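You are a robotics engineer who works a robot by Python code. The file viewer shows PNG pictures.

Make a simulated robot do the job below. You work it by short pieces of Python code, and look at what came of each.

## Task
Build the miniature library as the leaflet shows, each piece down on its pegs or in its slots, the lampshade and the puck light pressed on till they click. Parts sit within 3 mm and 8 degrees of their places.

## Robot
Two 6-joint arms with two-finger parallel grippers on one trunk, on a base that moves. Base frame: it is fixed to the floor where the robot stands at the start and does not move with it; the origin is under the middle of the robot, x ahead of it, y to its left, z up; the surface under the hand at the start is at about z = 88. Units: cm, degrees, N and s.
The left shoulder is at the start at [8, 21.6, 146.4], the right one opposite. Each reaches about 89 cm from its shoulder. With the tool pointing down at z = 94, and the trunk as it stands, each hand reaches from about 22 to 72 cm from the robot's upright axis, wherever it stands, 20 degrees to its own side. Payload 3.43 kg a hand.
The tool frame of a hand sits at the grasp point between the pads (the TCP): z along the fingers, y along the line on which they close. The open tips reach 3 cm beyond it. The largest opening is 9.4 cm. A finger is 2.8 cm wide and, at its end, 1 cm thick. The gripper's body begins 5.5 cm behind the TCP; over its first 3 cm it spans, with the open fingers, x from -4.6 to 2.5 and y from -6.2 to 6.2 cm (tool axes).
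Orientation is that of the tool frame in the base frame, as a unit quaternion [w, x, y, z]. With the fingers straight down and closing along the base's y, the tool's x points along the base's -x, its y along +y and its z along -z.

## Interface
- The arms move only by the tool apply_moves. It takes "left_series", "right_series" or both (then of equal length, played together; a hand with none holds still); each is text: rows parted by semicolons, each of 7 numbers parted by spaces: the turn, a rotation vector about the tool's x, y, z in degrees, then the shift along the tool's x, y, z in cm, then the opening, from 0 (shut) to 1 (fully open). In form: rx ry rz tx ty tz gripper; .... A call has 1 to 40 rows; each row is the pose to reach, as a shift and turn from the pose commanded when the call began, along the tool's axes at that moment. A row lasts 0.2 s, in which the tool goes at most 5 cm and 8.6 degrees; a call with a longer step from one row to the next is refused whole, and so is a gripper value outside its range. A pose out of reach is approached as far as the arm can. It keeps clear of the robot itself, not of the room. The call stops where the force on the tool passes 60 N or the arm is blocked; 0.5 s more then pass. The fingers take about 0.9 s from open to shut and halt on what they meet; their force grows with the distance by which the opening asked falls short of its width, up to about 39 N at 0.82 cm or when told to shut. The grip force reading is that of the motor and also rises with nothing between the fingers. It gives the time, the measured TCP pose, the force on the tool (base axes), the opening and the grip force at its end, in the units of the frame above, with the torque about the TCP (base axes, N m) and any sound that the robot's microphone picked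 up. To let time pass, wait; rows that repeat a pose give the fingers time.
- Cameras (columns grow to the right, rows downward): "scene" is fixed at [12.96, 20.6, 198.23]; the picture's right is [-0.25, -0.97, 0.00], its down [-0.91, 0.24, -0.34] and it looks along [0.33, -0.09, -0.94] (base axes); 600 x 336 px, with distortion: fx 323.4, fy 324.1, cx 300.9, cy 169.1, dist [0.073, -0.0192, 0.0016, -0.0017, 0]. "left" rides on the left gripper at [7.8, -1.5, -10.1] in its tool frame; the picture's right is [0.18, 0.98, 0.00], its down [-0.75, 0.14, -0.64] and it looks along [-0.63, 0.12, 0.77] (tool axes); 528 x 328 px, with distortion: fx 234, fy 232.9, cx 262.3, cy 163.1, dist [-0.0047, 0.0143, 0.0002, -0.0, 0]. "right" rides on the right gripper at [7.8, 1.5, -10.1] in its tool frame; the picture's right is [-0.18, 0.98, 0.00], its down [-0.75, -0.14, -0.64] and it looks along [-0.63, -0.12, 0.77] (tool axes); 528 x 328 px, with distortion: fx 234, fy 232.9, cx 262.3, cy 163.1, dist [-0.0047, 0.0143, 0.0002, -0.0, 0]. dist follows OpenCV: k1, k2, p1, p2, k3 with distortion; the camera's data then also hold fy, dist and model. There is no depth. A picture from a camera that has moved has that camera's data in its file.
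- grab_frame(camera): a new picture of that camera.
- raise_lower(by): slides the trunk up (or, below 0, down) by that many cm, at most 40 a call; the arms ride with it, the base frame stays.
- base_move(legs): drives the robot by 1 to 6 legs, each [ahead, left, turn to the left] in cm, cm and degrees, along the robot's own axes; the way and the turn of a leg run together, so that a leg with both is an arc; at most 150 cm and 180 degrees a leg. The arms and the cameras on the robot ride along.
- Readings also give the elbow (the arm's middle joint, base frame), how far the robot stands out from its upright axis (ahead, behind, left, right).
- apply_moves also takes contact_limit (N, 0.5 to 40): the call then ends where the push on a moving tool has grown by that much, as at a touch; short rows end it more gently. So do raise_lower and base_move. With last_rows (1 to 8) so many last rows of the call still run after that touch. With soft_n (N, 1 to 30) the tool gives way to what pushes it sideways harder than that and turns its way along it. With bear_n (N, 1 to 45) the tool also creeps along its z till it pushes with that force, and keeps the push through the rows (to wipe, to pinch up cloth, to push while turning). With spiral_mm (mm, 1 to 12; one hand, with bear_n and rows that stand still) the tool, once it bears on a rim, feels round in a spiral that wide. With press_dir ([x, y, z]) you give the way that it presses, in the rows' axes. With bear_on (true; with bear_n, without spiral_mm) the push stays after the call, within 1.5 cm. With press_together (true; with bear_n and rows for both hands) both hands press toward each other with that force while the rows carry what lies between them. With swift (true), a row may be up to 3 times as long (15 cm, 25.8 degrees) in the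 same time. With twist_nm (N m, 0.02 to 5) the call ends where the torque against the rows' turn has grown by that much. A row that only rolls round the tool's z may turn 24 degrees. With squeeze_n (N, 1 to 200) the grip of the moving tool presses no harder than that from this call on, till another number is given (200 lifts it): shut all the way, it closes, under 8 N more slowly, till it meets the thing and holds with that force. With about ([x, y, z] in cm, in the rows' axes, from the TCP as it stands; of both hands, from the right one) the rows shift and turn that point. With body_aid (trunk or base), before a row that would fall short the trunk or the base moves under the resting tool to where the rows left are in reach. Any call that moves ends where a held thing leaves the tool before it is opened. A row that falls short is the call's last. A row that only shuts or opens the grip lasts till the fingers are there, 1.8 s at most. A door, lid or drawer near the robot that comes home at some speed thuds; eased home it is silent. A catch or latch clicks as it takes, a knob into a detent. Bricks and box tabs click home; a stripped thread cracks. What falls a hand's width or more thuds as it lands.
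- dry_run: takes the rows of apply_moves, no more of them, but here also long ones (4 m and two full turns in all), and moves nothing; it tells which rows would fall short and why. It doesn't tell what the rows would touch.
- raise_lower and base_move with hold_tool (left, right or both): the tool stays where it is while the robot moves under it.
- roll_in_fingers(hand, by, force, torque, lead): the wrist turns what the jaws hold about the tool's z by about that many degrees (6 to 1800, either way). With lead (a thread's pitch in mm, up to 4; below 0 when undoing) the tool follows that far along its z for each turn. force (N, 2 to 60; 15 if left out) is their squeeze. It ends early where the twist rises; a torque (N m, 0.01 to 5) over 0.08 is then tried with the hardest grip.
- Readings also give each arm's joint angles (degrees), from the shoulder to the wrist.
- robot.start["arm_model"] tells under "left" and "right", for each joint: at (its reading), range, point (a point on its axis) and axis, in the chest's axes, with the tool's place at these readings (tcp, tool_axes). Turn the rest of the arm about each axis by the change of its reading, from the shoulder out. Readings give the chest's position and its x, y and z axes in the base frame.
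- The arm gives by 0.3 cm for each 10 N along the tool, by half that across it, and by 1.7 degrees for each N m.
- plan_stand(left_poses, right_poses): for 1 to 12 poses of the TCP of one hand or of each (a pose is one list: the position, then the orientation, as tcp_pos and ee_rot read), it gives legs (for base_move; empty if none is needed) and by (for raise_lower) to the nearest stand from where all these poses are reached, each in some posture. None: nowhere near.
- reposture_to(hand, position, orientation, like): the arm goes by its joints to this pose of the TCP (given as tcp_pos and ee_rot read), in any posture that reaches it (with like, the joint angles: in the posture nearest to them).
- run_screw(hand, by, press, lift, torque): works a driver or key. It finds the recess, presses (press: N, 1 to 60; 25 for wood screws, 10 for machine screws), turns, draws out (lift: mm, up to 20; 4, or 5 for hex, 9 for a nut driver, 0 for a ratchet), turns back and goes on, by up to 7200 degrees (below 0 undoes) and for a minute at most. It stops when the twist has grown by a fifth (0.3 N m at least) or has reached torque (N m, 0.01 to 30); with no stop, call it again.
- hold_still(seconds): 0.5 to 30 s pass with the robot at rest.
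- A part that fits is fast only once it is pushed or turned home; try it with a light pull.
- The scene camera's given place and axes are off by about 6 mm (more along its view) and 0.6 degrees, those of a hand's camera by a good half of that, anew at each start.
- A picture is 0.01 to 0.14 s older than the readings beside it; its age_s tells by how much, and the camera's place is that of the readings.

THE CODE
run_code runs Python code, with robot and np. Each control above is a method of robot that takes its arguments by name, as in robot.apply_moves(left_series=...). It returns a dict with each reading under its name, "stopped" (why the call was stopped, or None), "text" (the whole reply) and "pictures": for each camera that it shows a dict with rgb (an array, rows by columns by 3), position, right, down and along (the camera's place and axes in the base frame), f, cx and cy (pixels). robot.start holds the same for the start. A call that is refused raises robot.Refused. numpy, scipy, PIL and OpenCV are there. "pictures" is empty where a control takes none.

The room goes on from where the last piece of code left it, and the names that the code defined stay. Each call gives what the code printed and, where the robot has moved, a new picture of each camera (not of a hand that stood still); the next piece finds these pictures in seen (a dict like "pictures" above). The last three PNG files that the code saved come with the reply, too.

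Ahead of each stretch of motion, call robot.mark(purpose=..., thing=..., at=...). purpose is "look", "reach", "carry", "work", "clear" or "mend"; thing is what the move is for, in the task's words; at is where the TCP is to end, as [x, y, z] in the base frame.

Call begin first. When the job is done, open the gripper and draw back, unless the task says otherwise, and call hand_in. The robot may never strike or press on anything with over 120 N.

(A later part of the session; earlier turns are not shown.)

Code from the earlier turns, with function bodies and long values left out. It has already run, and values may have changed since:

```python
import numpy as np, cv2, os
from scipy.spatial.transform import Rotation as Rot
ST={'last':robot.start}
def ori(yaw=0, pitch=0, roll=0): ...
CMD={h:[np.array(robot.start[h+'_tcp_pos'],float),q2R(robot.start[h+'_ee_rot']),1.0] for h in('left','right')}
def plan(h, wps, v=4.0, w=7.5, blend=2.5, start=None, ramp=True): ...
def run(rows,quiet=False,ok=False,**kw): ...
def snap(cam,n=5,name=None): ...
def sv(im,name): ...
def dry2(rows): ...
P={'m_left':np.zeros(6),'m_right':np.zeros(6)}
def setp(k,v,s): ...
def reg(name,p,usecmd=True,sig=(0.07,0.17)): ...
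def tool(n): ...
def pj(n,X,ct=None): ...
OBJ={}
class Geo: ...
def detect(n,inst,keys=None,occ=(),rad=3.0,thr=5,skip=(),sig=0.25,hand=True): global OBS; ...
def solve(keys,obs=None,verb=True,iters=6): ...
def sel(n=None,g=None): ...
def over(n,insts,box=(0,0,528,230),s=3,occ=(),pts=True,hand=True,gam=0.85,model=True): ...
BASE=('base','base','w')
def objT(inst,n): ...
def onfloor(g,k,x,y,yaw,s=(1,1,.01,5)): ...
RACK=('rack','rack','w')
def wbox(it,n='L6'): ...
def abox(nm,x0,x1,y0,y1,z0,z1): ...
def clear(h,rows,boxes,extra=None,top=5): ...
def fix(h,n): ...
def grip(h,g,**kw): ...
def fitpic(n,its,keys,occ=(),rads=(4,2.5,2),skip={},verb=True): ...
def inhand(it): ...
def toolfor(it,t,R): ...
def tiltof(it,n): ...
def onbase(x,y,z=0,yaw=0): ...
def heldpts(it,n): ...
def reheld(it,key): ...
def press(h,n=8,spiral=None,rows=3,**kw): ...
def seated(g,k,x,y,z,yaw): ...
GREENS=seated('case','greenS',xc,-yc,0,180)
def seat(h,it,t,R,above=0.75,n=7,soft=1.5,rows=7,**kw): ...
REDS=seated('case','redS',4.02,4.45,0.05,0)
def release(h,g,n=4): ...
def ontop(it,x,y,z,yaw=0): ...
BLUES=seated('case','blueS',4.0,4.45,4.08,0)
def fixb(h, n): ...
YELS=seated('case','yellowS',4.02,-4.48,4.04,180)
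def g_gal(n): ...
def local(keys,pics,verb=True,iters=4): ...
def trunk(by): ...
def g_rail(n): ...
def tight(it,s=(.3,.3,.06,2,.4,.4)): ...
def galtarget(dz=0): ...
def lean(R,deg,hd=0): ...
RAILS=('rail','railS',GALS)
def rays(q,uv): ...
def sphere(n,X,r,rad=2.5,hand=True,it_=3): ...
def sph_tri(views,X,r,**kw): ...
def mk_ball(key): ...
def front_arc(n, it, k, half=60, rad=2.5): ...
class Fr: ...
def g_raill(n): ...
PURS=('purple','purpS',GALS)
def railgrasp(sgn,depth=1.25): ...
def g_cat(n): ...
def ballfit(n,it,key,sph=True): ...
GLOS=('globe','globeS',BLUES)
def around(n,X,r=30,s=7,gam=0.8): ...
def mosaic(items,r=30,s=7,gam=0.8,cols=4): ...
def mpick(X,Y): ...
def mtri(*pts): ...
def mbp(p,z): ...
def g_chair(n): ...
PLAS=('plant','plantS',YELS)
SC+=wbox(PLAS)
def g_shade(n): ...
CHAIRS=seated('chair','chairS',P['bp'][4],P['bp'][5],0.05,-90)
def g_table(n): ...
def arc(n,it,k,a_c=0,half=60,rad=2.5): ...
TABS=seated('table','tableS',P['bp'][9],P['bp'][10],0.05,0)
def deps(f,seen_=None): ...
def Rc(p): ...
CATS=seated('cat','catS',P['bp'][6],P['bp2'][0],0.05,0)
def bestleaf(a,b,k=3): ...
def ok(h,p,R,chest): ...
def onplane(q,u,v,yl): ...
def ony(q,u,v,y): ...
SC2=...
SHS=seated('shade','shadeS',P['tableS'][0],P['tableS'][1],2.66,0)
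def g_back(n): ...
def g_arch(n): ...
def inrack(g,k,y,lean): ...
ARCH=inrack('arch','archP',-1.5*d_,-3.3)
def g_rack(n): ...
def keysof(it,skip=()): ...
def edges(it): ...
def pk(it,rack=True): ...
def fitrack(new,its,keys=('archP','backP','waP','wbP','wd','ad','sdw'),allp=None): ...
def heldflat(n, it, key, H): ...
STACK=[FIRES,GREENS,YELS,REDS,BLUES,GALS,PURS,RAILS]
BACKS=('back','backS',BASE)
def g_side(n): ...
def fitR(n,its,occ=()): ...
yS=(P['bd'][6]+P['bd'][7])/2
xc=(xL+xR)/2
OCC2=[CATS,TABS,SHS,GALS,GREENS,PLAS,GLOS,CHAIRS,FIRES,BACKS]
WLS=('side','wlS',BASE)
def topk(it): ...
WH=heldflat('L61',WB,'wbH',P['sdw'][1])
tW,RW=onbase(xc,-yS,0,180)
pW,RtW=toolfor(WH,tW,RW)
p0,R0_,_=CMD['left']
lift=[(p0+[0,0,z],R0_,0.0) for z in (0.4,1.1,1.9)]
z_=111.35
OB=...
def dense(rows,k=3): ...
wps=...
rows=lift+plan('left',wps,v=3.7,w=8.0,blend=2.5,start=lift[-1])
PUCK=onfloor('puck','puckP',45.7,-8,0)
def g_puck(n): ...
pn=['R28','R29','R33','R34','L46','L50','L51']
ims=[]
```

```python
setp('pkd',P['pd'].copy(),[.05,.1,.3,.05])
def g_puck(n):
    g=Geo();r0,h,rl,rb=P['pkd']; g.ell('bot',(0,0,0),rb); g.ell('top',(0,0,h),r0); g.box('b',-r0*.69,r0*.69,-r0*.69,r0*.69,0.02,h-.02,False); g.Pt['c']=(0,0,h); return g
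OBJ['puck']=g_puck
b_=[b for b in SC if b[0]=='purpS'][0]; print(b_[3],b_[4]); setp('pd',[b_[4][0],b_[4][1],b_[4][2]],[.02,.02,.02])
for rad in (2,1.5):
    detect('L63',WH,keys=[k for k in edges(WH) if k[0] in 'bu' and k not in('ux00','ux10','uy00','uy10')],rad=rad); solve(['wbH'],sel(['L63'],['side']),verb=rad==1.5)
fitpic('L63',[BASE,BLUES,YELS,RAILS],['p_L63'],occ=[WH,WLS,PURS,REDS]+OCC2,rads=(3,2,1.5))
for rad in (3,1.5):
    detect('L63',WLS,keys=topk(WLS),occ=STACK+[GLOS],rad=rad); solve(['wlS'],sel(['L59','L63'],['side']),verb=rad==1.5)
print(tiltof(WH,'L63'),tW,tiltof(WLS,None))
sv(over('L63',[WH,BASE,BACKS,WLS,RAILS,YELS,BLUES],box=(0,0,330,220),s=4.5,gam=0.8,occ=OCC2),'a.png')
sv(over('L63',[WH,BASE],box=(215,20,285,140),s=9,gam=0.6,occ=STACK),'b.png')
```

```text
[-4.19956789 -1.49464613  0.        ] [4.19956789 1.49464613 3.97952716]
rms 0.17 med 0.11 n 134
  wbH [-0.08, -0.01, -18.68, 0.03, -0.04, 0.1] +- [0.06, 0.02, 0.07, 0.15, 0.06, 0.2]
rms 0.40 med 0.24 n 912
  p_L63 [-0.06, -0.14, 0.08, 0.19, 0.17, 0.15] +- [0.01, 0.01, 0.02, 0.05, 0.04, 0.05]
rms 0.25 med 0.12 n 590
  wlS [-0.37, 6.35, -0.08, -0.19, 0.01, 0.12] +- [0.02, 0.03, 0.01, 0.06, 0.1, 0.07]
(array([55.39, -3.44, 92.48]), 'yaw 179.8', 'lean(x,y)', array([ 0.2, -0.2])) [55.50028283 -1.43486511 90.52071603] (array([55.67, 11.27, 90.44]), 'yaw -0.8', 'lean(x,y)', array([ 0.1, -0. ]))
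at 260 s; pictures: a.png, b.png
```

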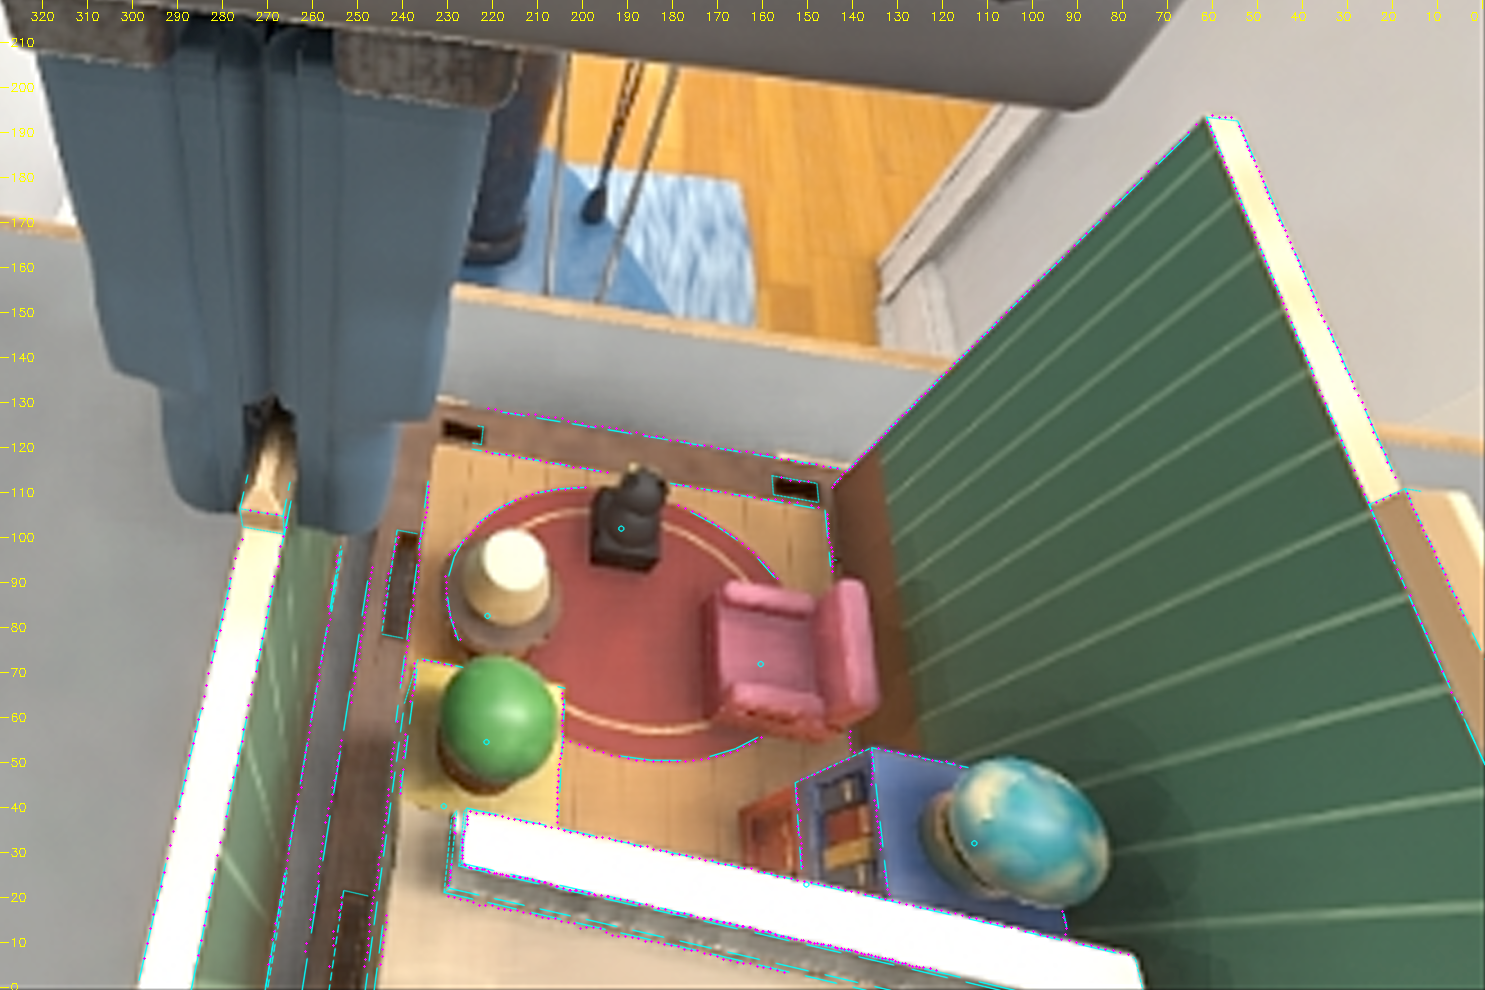

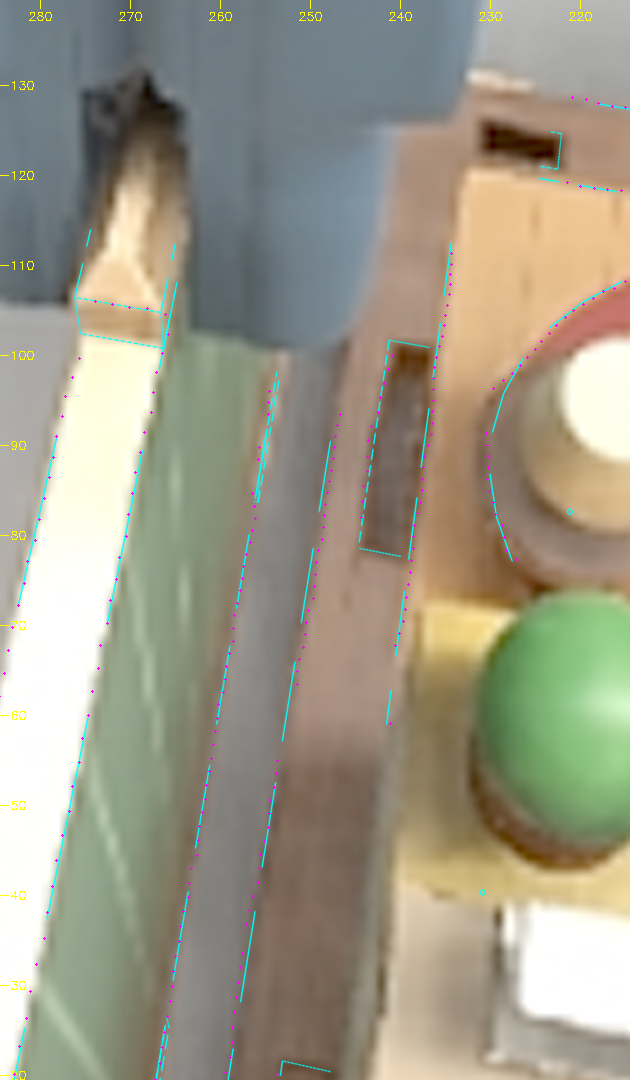

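```python
fix('left','L63')
tW,RW=onbase(xc,-yS-0.02,0,180)
r=seat('left',WH,tW,RW,above=1.55,n=3.8,soft=1.5,rows=16)
reg('L64',snap('left'),False)
fitpic('L64',[BASE,BLUES,YELS,RAILS],['p_L64'],occ=[WH,WLS,PURS,REDS]+OCC2,rads=(3,2,1.5))
print(tiltof(WH,'L64'),tW)
sv(over('L64',[WH,BASE,BACKS,WLS,RAILS,YELS,BLUES],box=(0,0,330,220),s=4.5,gam=0.8,occ=OCC2),'a.png')
```

```text
fix [-0.05 -0.26 -0.03] [0.14 0.32 0.4 ]
left tcp [ 55.48  -1.35 109.02] z [ 0.09  -0.003 -0.996] yaw 179.1 F [-1.3, 0.5, 2.1] T [0.02, -0.09, -0.02] w 0.48 gf 38.9 J [-26.8, 28.3, 0.0, 85.1, -2.3, -108.7, -155.0]
t 264.7 chest [0.04, -0.0, 150.52] stopped: None ["left joints allow a turn about the tool's z of: [10.0, -320.0]"]
height over seat -0.18 xy [0.03 0.1 ]
rms 0.41 med 0.24 n 746
  p_L64 [0.05, -0.05, -0.02, 0.08, 0.23, 0.06] +- [0.01, 0.01, 0.02, 0.06, 0.04, 0.05]
(array([55.52, -1.41, 90.31]), 'yaw 179.2', 'lean(x,y)', array([ 0. , -0.1])) [55.50005324 -1.45486379 90.52071603]
at 265 s; pictures: scene, left, a.png
```

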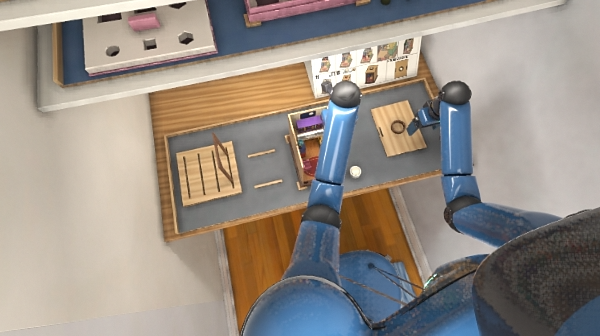

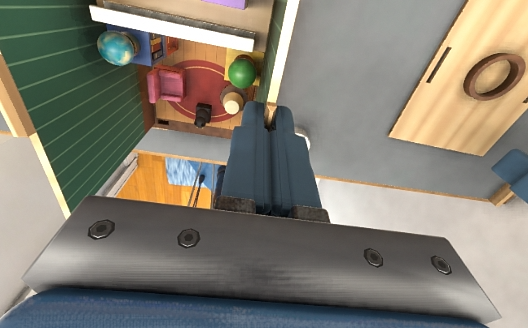

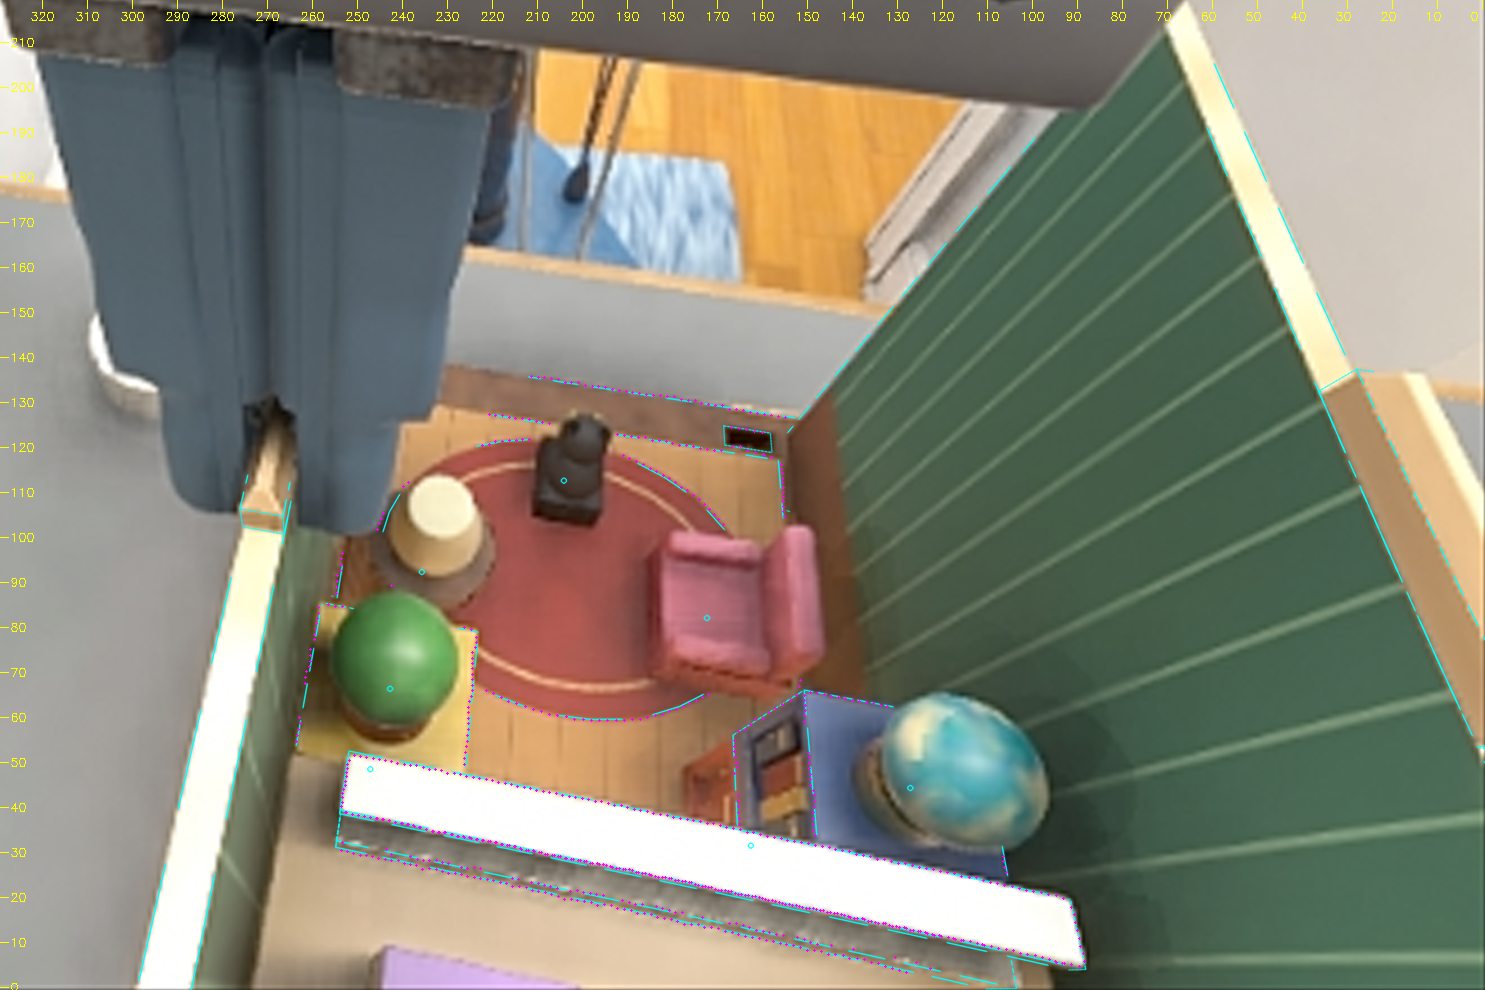

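```python
fixb('left','L64')
robot.mark(purpose='clear',thing='right side wall',at=[55.4,-1.4,112.2])
r=grip('left',0.18)
reg('L65',snap('left'),False)
WRS=('side','wrS',BASE); setp('wrS',[xc,-yS,-0.1,180,0,0],[.1,.05,.1,.3,2,.1])
fitpic('L65',[BASE,BLUES,YELS,RAILS],['p_L65'],occ=[WRS,WLS,PURS,REDS]+OCC2,rads=(3,2,1.5))
for rad in (4,2,1.5):
    detect('L65',WRS,keys=topk(WRS),occ=STACK+[PLAS],rad=rad); detect('L65',WLS,keys=topk(WLS),occ=STACK+[GLOS],rad=rad); solve(['wrS','wlS'],sel(['L65','L63','L59'],['side']) if False else [o for o in sel(['L65','L63','L59'],['side']) if o['i'][1] in('wrS','wlS')],verb=rad==1.5)
print(tiltof(WRS,None),tiltof(WLS,None))
sv(over('L65',[WRS,WLS],box=(0,0,330,220),s=4.5,gam=0.8,occ=STACK),'a.png')
ch=ST['last']['chest position']
for ph in (25,30,35):
    T_=[('hov',(58,35.8,111.3),-0.7,ph),('up',(58.3,35.8,110.6),-0.7,ph),('a',(54,26,110.6),-25,ph),('b',(48,19,110.6),-55,ph),('c',(43.5,12,111),-85,ph),('pre+',(44.3,5.8,112),-75,ph),('pre-',(44.3,5.8,112),-107,ph),('in+',(48,5.8,112),-75,ph),('in-',(48,5.8,112),-107,ph),('ab',(46.4,5.8,112),-90.7,ph),('seat',(46.4,5.8,108.4),-90.7,ph)]
    print(ph,' '.join('%s:%d/%d/%d%s'%(k,q[3],q[4],q[5],'' if e<0.1 else '(%.1f)'%e) for k,v,yw,pt in T_ for q,e in [ok('left',v,ori(yw,pt),ch)]))
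```

```text
fix [ 0.01 -0.07 -0.03] [0.11 0.28 0.1 ]
left tcp [ 55.49  -1.42 108.96] z [ 0.088 -0.001 -0.996] yaw 179.3 F [0.0, -0.7, 0.4] T [0.03, -0.01, 0.01] w 1.72 gf 0.1 J [-26.9, 28.2, 0.0, 85.1, -2.3, -108.6, -155.0]
t 265.7 chest [0.09, -0.02, 150.41] stopped: None ["left joints allow a turn about the tool's z of: [10.0, -320.0]"]
rms 0.42 med 0.24 n 720
  p_L65 [0.04, -0.02, -0.01, 0.06, 0.22, -0.08] +- [0.01, 0.01, 0.02, 0.06, 0.04, 0.05]
rms 0.25 med 0.14 n 871
  wrS [-0.34, -6.35, -0.17, 179.83, 0.07, 0.01] +- [0.04, 0.05, 0.08, 0.07, 0.17, 0.1]
  wlS [-0.36, 6.36, -0.09, -0.22, 0.06, 0.13] +- [0.02, 0.03, 0.01, 0.06, 0.09, 0.06]
(array([55.54, -1.43, 90.35]), 'yaw 179.2', 'lean(x,y)', array([ 0. , -0.1])) (array([55.68, 11.28, 90.43]), 'yaw -0.9', 'lean(x,y)', array([ 0.1, -0.1]))
25 hov:103/8/-97 up:102/8/-95 a:112/15/-101 b:119/23/-110 c:121/28/-115(0.9) pre+:121/24/-113 pre-:115/30/-115(2.4) in+:114/24/-111 in-:107/30/-115(2.1) ab:114/28/-115(0.6) seat:109/27/-111
30 hov:105/10/-92 up:104/10/-90 a:113/18/-97 b:119/28/-107 c:120/34/-115(0.4) pre+:122/29/-109 pre-:113/36/-115(2.1) in+:115/29/-108 in-:105/35/-115(1.7) ab:113/33/-115 seat:109/32/-110
35 hov:107/12/-86 up:106/12/-85 a:114/22/-92 b:119/33/-103 c:119/39/-115 pre+:122/33/-106 pre-:111/41/-115(1.8) in+:115/33/-105 in-:103/41/-115(1.4) ab:112/38/-113 seat:108/37/-108
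at 266 s; pictures: scene, left, a.png
```

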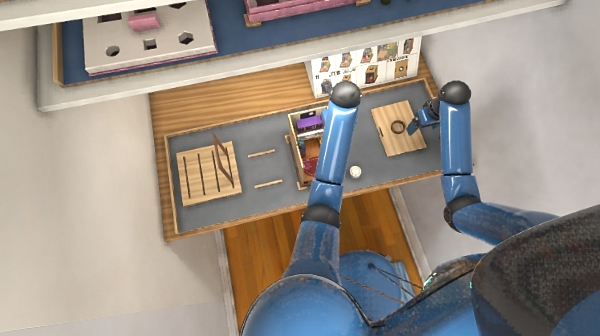

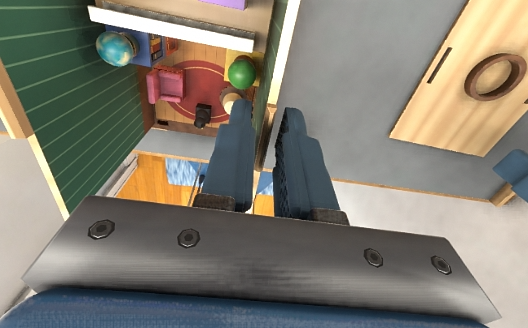

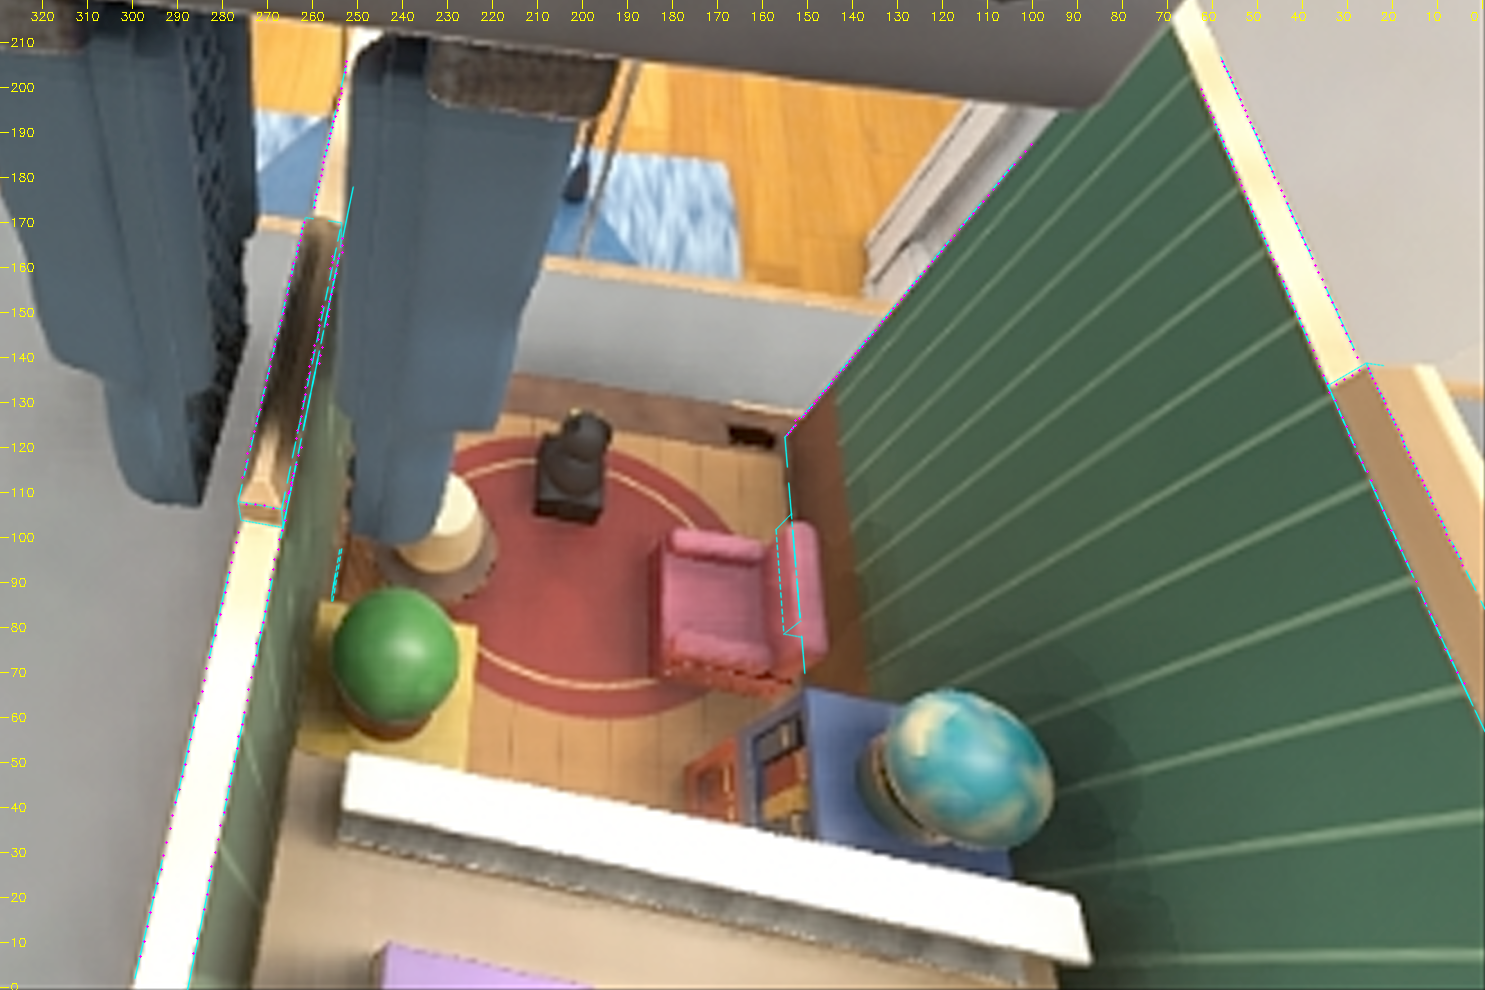

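```python
fix('left','L65')
ta,Ra=objT(ARCH,None); topA=ta+Ra@[0,0,P['ad'][1]]
PH=33
Rg=Rot.from_matrix(Ra)*ori(0,PH); pg=topA-1.78*Rg.apply([0,0,1.]); hov=pg+Ra@[-0.8,0,3.3]; print(pg,hov)
p0,R0_,_=CMD['left']
lift=[(p0+[0,0,z],R0_,0.18) for z in (0.6,1.5,2.5)]
wps=[(p0+[0.6,0.3,3.2],R0_,0.18),(np.array([62,8,112.5]),ori(-125,6),0.2),(np.array([62,24,112.4]),ori(-60,20),0.22),(hov,Rg,0.24)]
rows=lift+plan('left',wps,v=3.8,w=8.2,blend=1.5,start=lift[-1]); print(len(rows)); assert dry2({'left':rows})
OB=SC2+sum([wbox(x) for x in (ARCH,BACKS,WLS,WRS)],[])
clear('left',dense(rows,2),OB,top=8)
```

```text
fix [ 0.03 -0.01 -0.07] [-0.01  0.04  0.  ]
[ 57.98355379  35.91225481 108.02934175] [ 57.18910795  36.09294228 111.32573491]
28
left hand would fall short: row 28 (row 28: joint 5, 6 at its end (1 is at the shoulder); short by 0.3 cm and 204.0 degrees; another posture of the arm reaches the last pose; with body_aid the robot looks for a place from which the rows are in reach)
Traceback (most recent call last):
  File "code183", line 8, in <module>
    rows=lift+plan('left',wps,v=3.8,w=8.2,blend=1.5,start=lift[-1]); print(len(rows)); assert dry2({'left':rows})
                                                                                              ~~~~^^^^^^^^^^^^^^^
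AssertionError
at 266 s; pictures: scene
```

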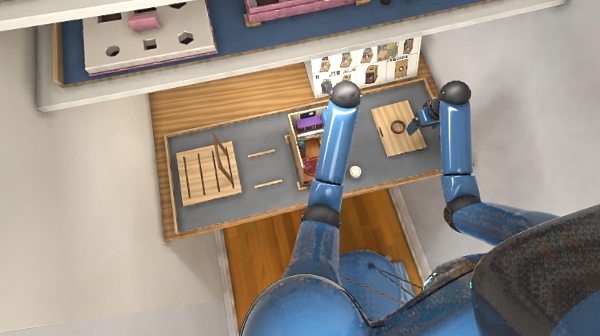

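```python
def ser(h,rows):
    p0,R0,_=CMD[h]; out=[]; prev=np.zeros(3)
    for p,R,g in rows:
        v=(R0.inv()*R).as_rotvec(degrees=True); a=np.linalg.norm(v)
        if a>90:
            v2=v*(a-360)/a
            if np.linalg.norm(v2-prev)<np.linalg.norm(v-prev): v=v2
        prev=v; out.append(' '.join('%.4f'%x for x in [*v,*R0.inv().apply(p-p0),min(1,max(0,g))]))
    return '; '.join(out)
print(dry2({'left':rows}))
OB=SC2+sum([wbox(x) for x in (ARCH,BACKS,WLS,WRS)],[])
clear('left',dense(rows,2),OB,top=8)
```

```text
True
[('tip+', 'wrS', 0.58), ('tip-', 'wrS', 0.61), ('fing+', 'wrS', 0.77), ('fing-', 'wrS', 0.8), ('tip+', 'archP', 1.56), ('tip-', 'archP', 1.76), ('wrist', 'shelf', 2.11), ('tip-', 'wlS', 2.24)]
at 266 s; pictures: scene
```

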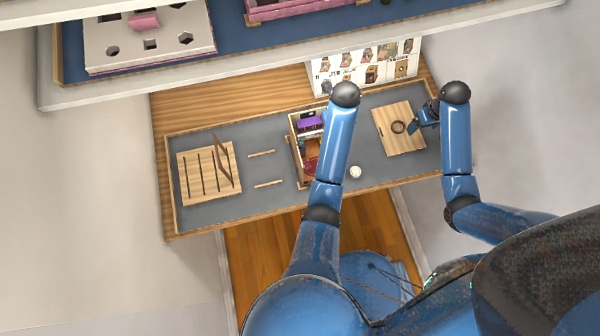

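```python
robot.mark(purpose='reach',thing='front arch',at=[float(x) for x in hov])
r=run({'left':rows})
reg('L66',snap('left'),False)
ST['rk4']=True
fitR('L66',[ARCH])
sv(over('L66',[RACK,ARCH],box=(130,0,410,200),s=5,gam=0.9),'a.png')
```

```text
left tcp [ 57.37  36.23 111.19] z [ 0.546 -0.053 -0.836] yaw -0.8 F [0.1, 0.7, -0.1] T [-0.02, 0.02, 0.0] w 2.25 gf 0.1 J [22.3, 12.9, 0.0, 106.7, 15.0, -89.6, -18.5]
t 271.7 chest [0.11, -0.01, 150.41] stopped: None ["left joints allow a turn about the tool's z of: [150.0, -190.0]"]
rms 0.26 med 0.11 n 744
  p_L66 [-0.06, -0.05, 0.02, 0.02, -0.02, -0.07] +- [0.02, 0.01, 0.02, 0.03, 0.04, 0.05]
at 272 s; pictures: scene, left, a.png
```

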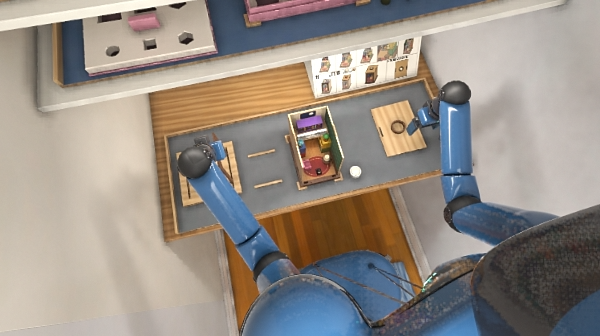

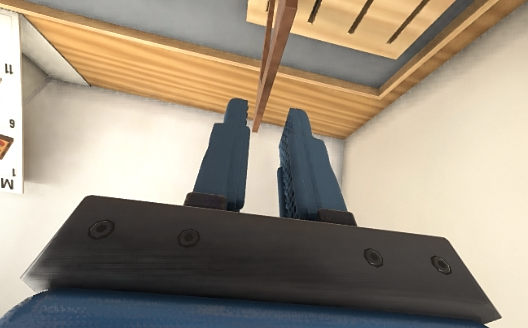

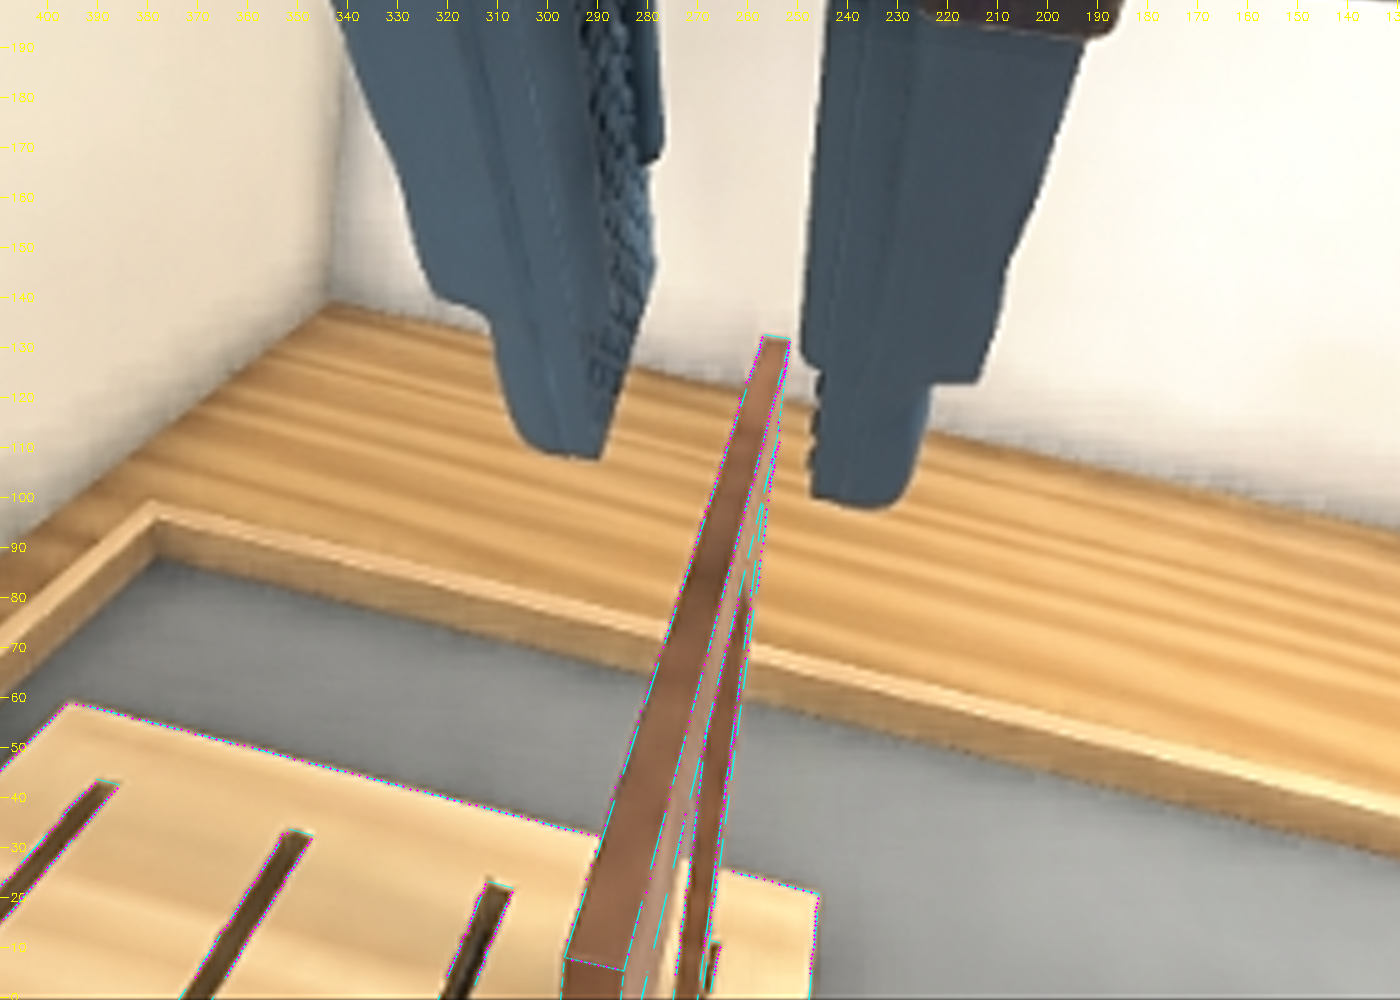

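```python
fix('left','L66')
rows=plan('left',[(pg+Ra@[-0.15,0,1.8],Rg,0.2),(pg,Rg,0.18)],v=1.4,blend=0.8); assert dry2({'left':rows})
robot.mark(purpose='reach',thing='front arch',at=[float(x) for x in pg])
r=run({'left':rows},contact_limit=5)
reg('L67',snap('left'),False)
r=grip('left',0.0,squeeze_n=30)
reg('L68',snap('left'),False)
fitR('L67',[ARCH]); fitR('L68',[],[ARCH])
sv(np.hstack([over(n,[RACK,ARCH],box=(220,0,340,200),s=5.5,gam=0.8) for n in ('L67','L68')]),'a.png')
```

```text
fix [ 0.03  0.15 -0.13] [-0.15 -0.23 -0.11]
left tcp [ 58.11  35.91 108.13] z [ 0.538 -0.054 -0.841] yaw -0.9 F [-0.7, 0.0, 0.6] T [-0.02, 0.03, 0.01] w 1.75 gf 0.0 J [21.4, 12.4, 0.0, 101.7, 14.3, -84.5, -19.1]
t 273.6 chest [0.1, -0.01, 150.41] stopped: None ["left joints allow a turn about the tool's z of: [150.0, -190.0]"]
left tcp [ 58.1   35.88 108.16] z [ 0.537 -0.056 -0.842] yaw -0.9 F [-0.1, 0.0, 0.5] T [-0.03, 0.0, 0.03] w 0.39 gf 39.4 J [21.4, 12.5, 0.0, 101.6, 14.3, -84.6, -19.1]
t 274.8 chest [0.1, -0.01, 150.41] stopped: None ["left joints allow a turn about the tool's z of: [150.0, -190.0]"]
rms 0.31 med 0.14 n 927
  p_L67 [-0.15, 0.02, 0.01, 0.08, -0.04, -0.03] +- [0.01, 0.0, 0.01, 0.03, 0.04, 0.04]
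rms 0.19 med 0.12 n 539
  p_L68 [-0.03, 0.04, -0.01, 0.06, 0.07, 0.05] +- [0.05, 0.03, 0.03, 0.09, 0.11, 0.1]
at 275 s; pictures: scene, left, a.png
```

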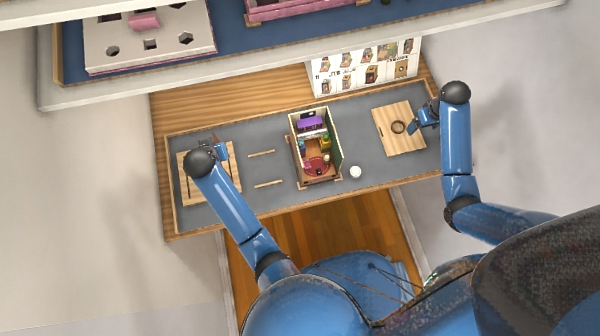

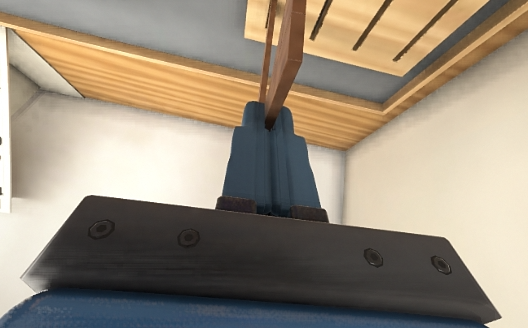

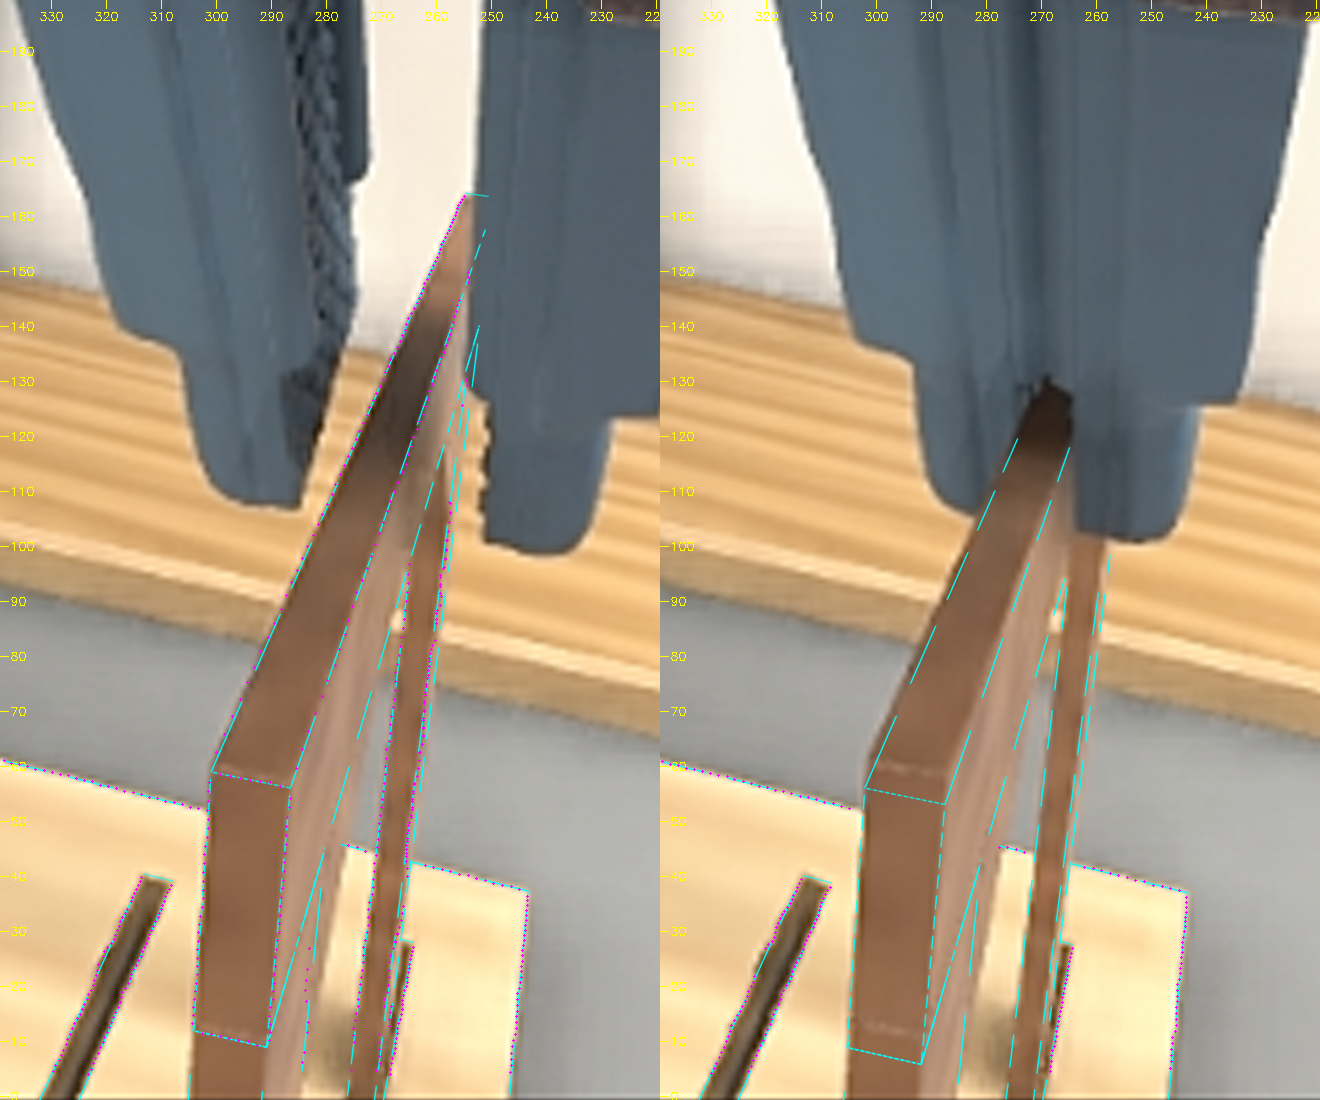

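```python
RH=heldflat('L67',ARCH,'archH',P['ad'][1]); print(inhand(RH)[0])
P['p_L68'][:]=0
t67,R67=tool('L67'); CMD['left'][0]=t67.copy(); CMD['left'][1]=Rot.from_matrix(R67)
xA=(P['bd'][16]+P['bd'][17])/2; aA=P['ad'][0]
def archpose(psi,h,dx=0,dy=0):
    t,R=onbase(xA+aA*np.sin(np.radians(psi))+dx,dy,0.06+h,-90+psi); p,Rt=toolfor(RH,t,R); return p,Rt
PSI=17; HH=3.0
pH,RtH=archpose(PSI,HH,-4.9); print(pH,archpose(0,0))
p0,R0_,_=CMD['left']; up=objT(RH,'L67')[1][:,2]
lift=[(p0+z*up,R0_,0.0) for z in (0.35,0.9,1.5,2.1)]
wps=[(p0+2.6*up+[-0.3,-0.4,0],None,None),(np.array([53.5,27,111]),ori(-25,PH),None),(np.array([45.5,21,111.2]),ori(-58,PH),None),(np.array([42.8,14.5,111.4]),RtH,None),(pH,RtH,None)]
rows=lift+plan('left',wps,v=3.2,w=7,blend=2.0,start=lift[-1]); print(len(rows),dry2({'left':rows}))
OB=SC2+sum([wbox(x) for x in (BACKS,WLS,WRS)],[])+abox('rack',49,69.2,32.3,52.6,88,90.25)+abox('rimF',39.5,41.5,-47,57,88,90.6)
clear('left',dense(rows[4:],2),OB,heldpts(RH,'L67'),top=8)
ins=[(*archpose(PSI,HH,dx),0.0) for dx in np.linspace(-4.9,-0.05,8)]+[(*archpose(ps,HH,-0.05*ps/PSI),0.0) for ps in np.linspace(PSI,0,6)[1:]]+[(*archpose(0,h),0.0) for h in (2,1,0)]
print(dry2({'left':rows+ins}))
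clear('left',ins[:8],OB,heldpts(RH,'L67'),top=8); clear('left',ins[8:],OB,None,top=5)
```

```text
off plane: top -0.02 tilt [ 0.13 -0.04]
[ 8.90385877  0.         15.64387128]
[ 43.04936321   5.97223636 111.55594457] (array([ 46.44569415,   5.97471531, 108.55594457]), Rotation.from_matrix(array([[ 0.00966326,  0.99993411, -0.00619629],
                            [ 0.84174895, -0.01147923, -0.5397471 ],
                            [-0.53978266,  0.        , -0.84180442]])))
20 True
[('held', 'wlS', -0.16), ('held', 'wrS', 0.97), ('held', 'rack', 1.31), ('held', 'rimF', 1.58), ('held', 'base', 1.63), ('held', 'floor', 2.61), ('tip+', 'wlS', 2.61), ('held', 'cat', 2.84)]
True
[('held', 'wrS', 0.18), ('held', 'wlS', 0.24), ('held', 'table', 0.5), ('held', 'lamp', 1.1), ('held', 'rimF', 1.78), ('held', 'base', 1.86), ('held', 'tpeg', 2.08), ('held', 'cat', 3.1)]
[('fing+', 'wlS', 3.7), ('fing-', 'wlS', 3.7), ('tip+', 'wrS', 4.24), ('tip-', 'wrS', 4.24), ('plate', 'wlS', 4.48)]
at 275 s; pictures: scene
```

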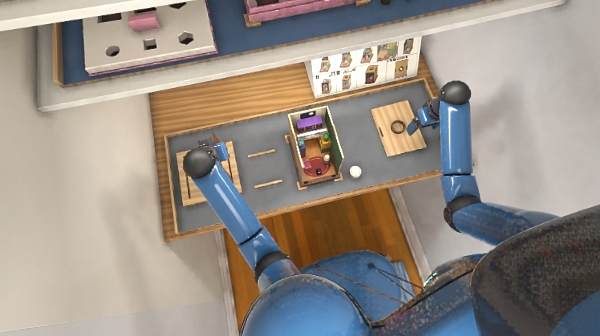

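```python
wps=[(p0+2.6*up+[-0.3,-0.4,0],None,None),(np.array([52,29,110.8]),ori(-22,PH),None),(np.array([43.5,24,110.8]),ori(-55,PH),None),(np.array([41.6,18,110.9]),RtH,None),(np.array([42.0,10,111.3]),RtH,None),(pH,RtH,None)]
rows=lift+plan('left',wps,v=3.0,w=7,blend=2.0,start=lift[-1]); print(len(rows),dry2({'left':rows}))
clear('left',dense(rows[4:],3),OB,heldpts(RH,'L67'),top=8)
ch=ST['last']['chest position']; print([ok('left',r_[0],r_[1],ch)[0][[1,3,4,5]].tolist() for r_ in rows[8::2]])
```

```text
21 True
[('held', 'wrS', 0.97), ('held', 'rimF', 1.0), ('held', 'rack', 1.3), ('held', 'base', 1.66), ('held', 'wlS', 1.82), ('held', 'floor', 2.6), ('tip+', 'wlS', 3.39), ('held', 'cat', 3.66)]
[[3.0, 118.0, 24.0, -97.0], [0.0, 122.0, 30.0, -103.0], [-2.0, 124.0, 34.0, -110.0], [-2.0, 125.0, 36.0, -114.0], [-2.0, 126.0, 35.0, -113.0], [-1.0, 125.0, 32.0, -108.0], [0.0, 124.0, 31.0, -106.0]]
at 275 s; pictures: scene
```

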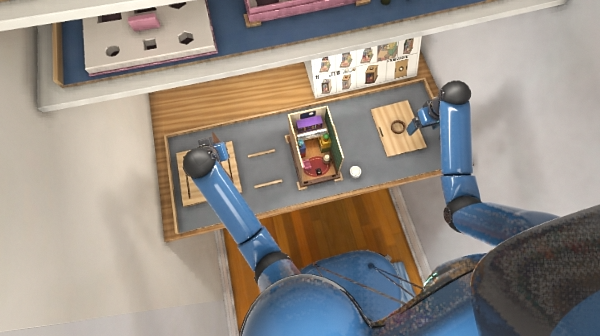

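```python
robot.mark(purpose='carry',thing='front arch',at=[float(x) for x in archpose(0,0)[0]])
r=run({'left':rows})
reg('L69',snap('left'),False)
sv(over('L69',[RH,BASE,WLS,WRS,PUCK],box=(200,0,528,230),s=4.5,gam=0.8,occ=STACK),'a.png')
```

```text
left tcp [ 43.22   5.93 111.66] z [ 0.15  -0.52  -0.841] yaw -73.7 F [-0.3, 0.4, 0.4] T [-0.02, 0.0, 0.01] w 0.38 gf 38.7 J [-9.1, 0.4, 0.0, 123.5, 30.6, -106.1, -51.3]
t 279.4 chest [0.1, -0.02, 150.41] stopped: None ["left joints allow a turn about the tool's z of: [120.0, -220.0]"]
at 279 s; pictures: scene, left, a.png
```

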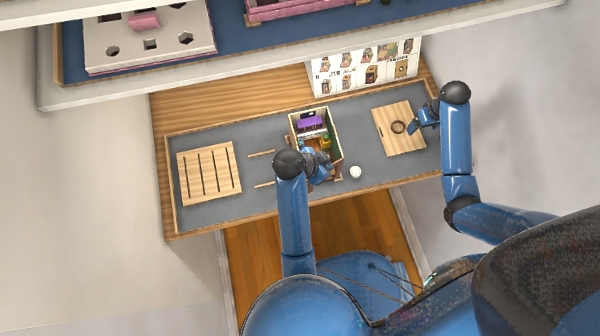

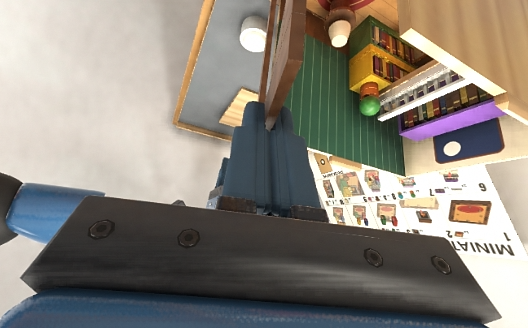

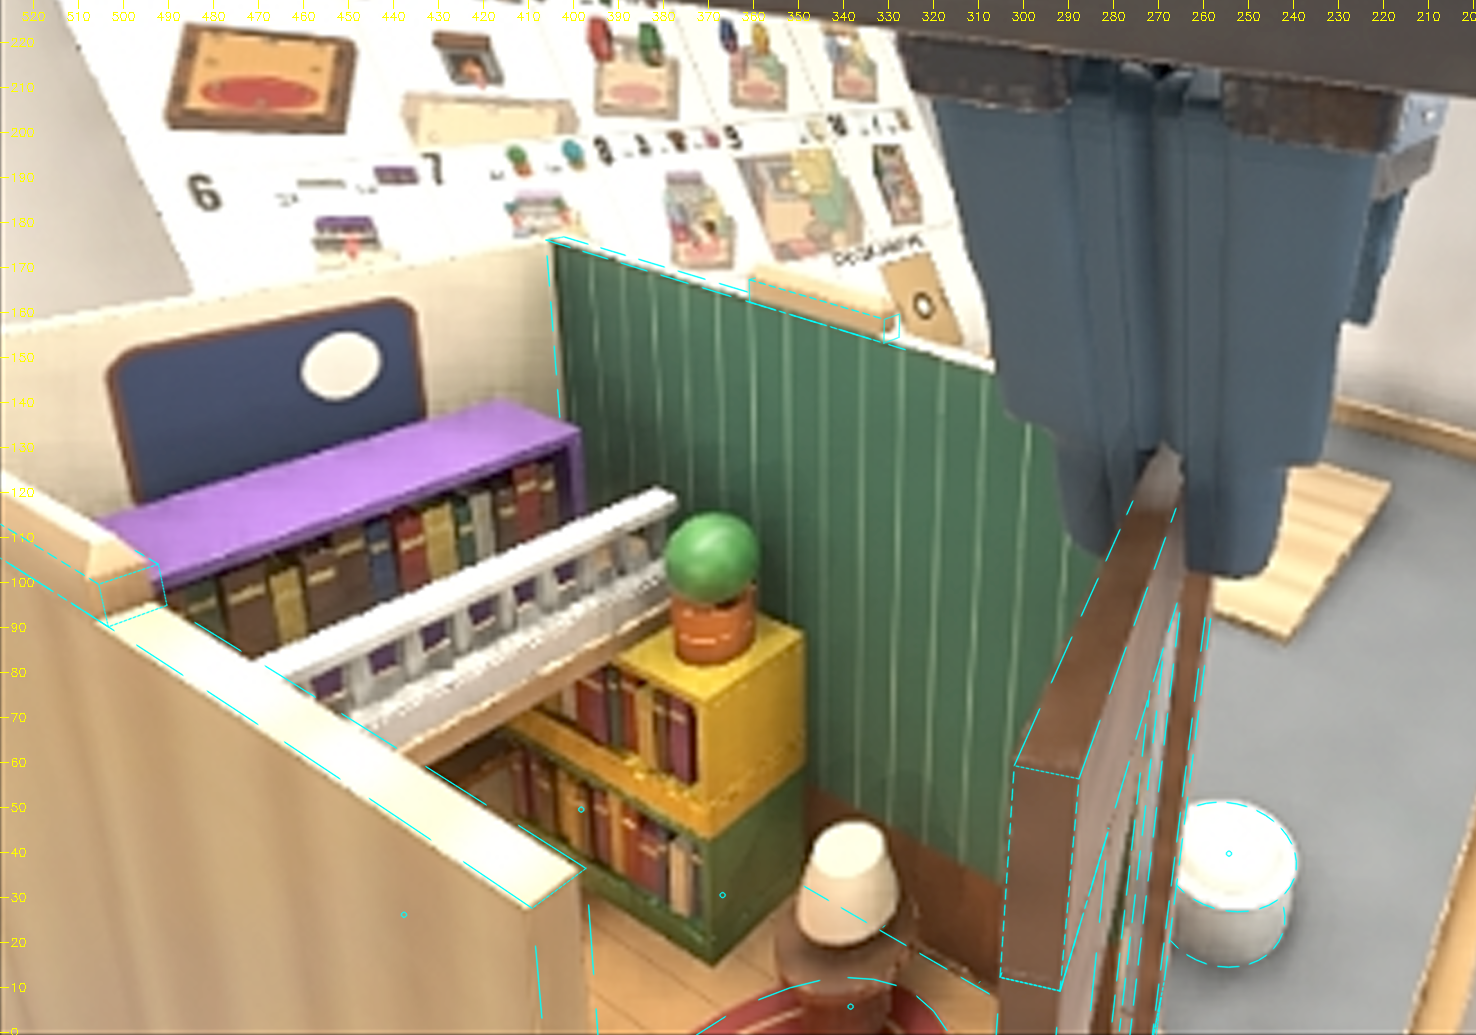

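```python
def archk(it): return [k for k in edges(it) if k[0] in 'bpq' and not (k[0] in 'pq' and k[1] in 'xy') and k not in ('bx00','bx10')]
def fitfront(n,hk=True,free=()):
    allo=[RH,WLS,WRS,BACKS]+STACK+[PLAS,GLOS,TABS,SHS,CATS,CHAIRS]
    for rad in (3.5,2,1.5):
        for it in (BASE,GREENS,YELS,PURS,RAILS): detect(n,it,occ=[x for x in allo if x is not it],rad=rad)
        for it in (WLS,WRS): detect(n,it,keys=topk(it),occ=[x for x in allo if x is not it],rad=rad)
        arc(n,PUCK,'top',180,95,rad) if False else None
        solve(['p_'+n]+list(free),[o for o in sel([n]) if o['i'][1]!='archH'],verb=rad==1.5)
for rad in (2,1.5):
    detect('L69',RH,keys=archk(RH),rad=rad); solve(['archH'],sel(['L69'],['arch']),verb=rad==1.5)
fitfront('L69')
print(tiltof(RH,'L69'),onbase(xA+aA*np.sin(np.radians(PSI))-4.9,0,3.06)[0])
sv(over('L69',[RH,BASE,WLS,WRS,GREENS,YELS,PURS],box=(240,0,528,200),s=5,gam=0.8,occ=STACK),'a.png')
```

```text
rms 0.47 med 0.25 n 272
  archH [0.93, -0.0, -17.87, 0.01, 0.01, -0.08] +- [0.04, 0.02, 0.04, 0.08, 0.09, 0.17]
rms 0.45 med 0.24 n 956
  p_L69 [0.06, -0.12, -0.11, 0.1, 0.14, 0.08] +- [0.01, 0.0, 0.01, 0.02, 0.02, 0.02]
(array([43.51,  4.85, 93.69]), 'yaw -73.5', 'lean(x,y)', array([0.2, 0.1])) [43.31638308  5.06159432 93.58071603]
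at 279 s; pictures: a.png
```

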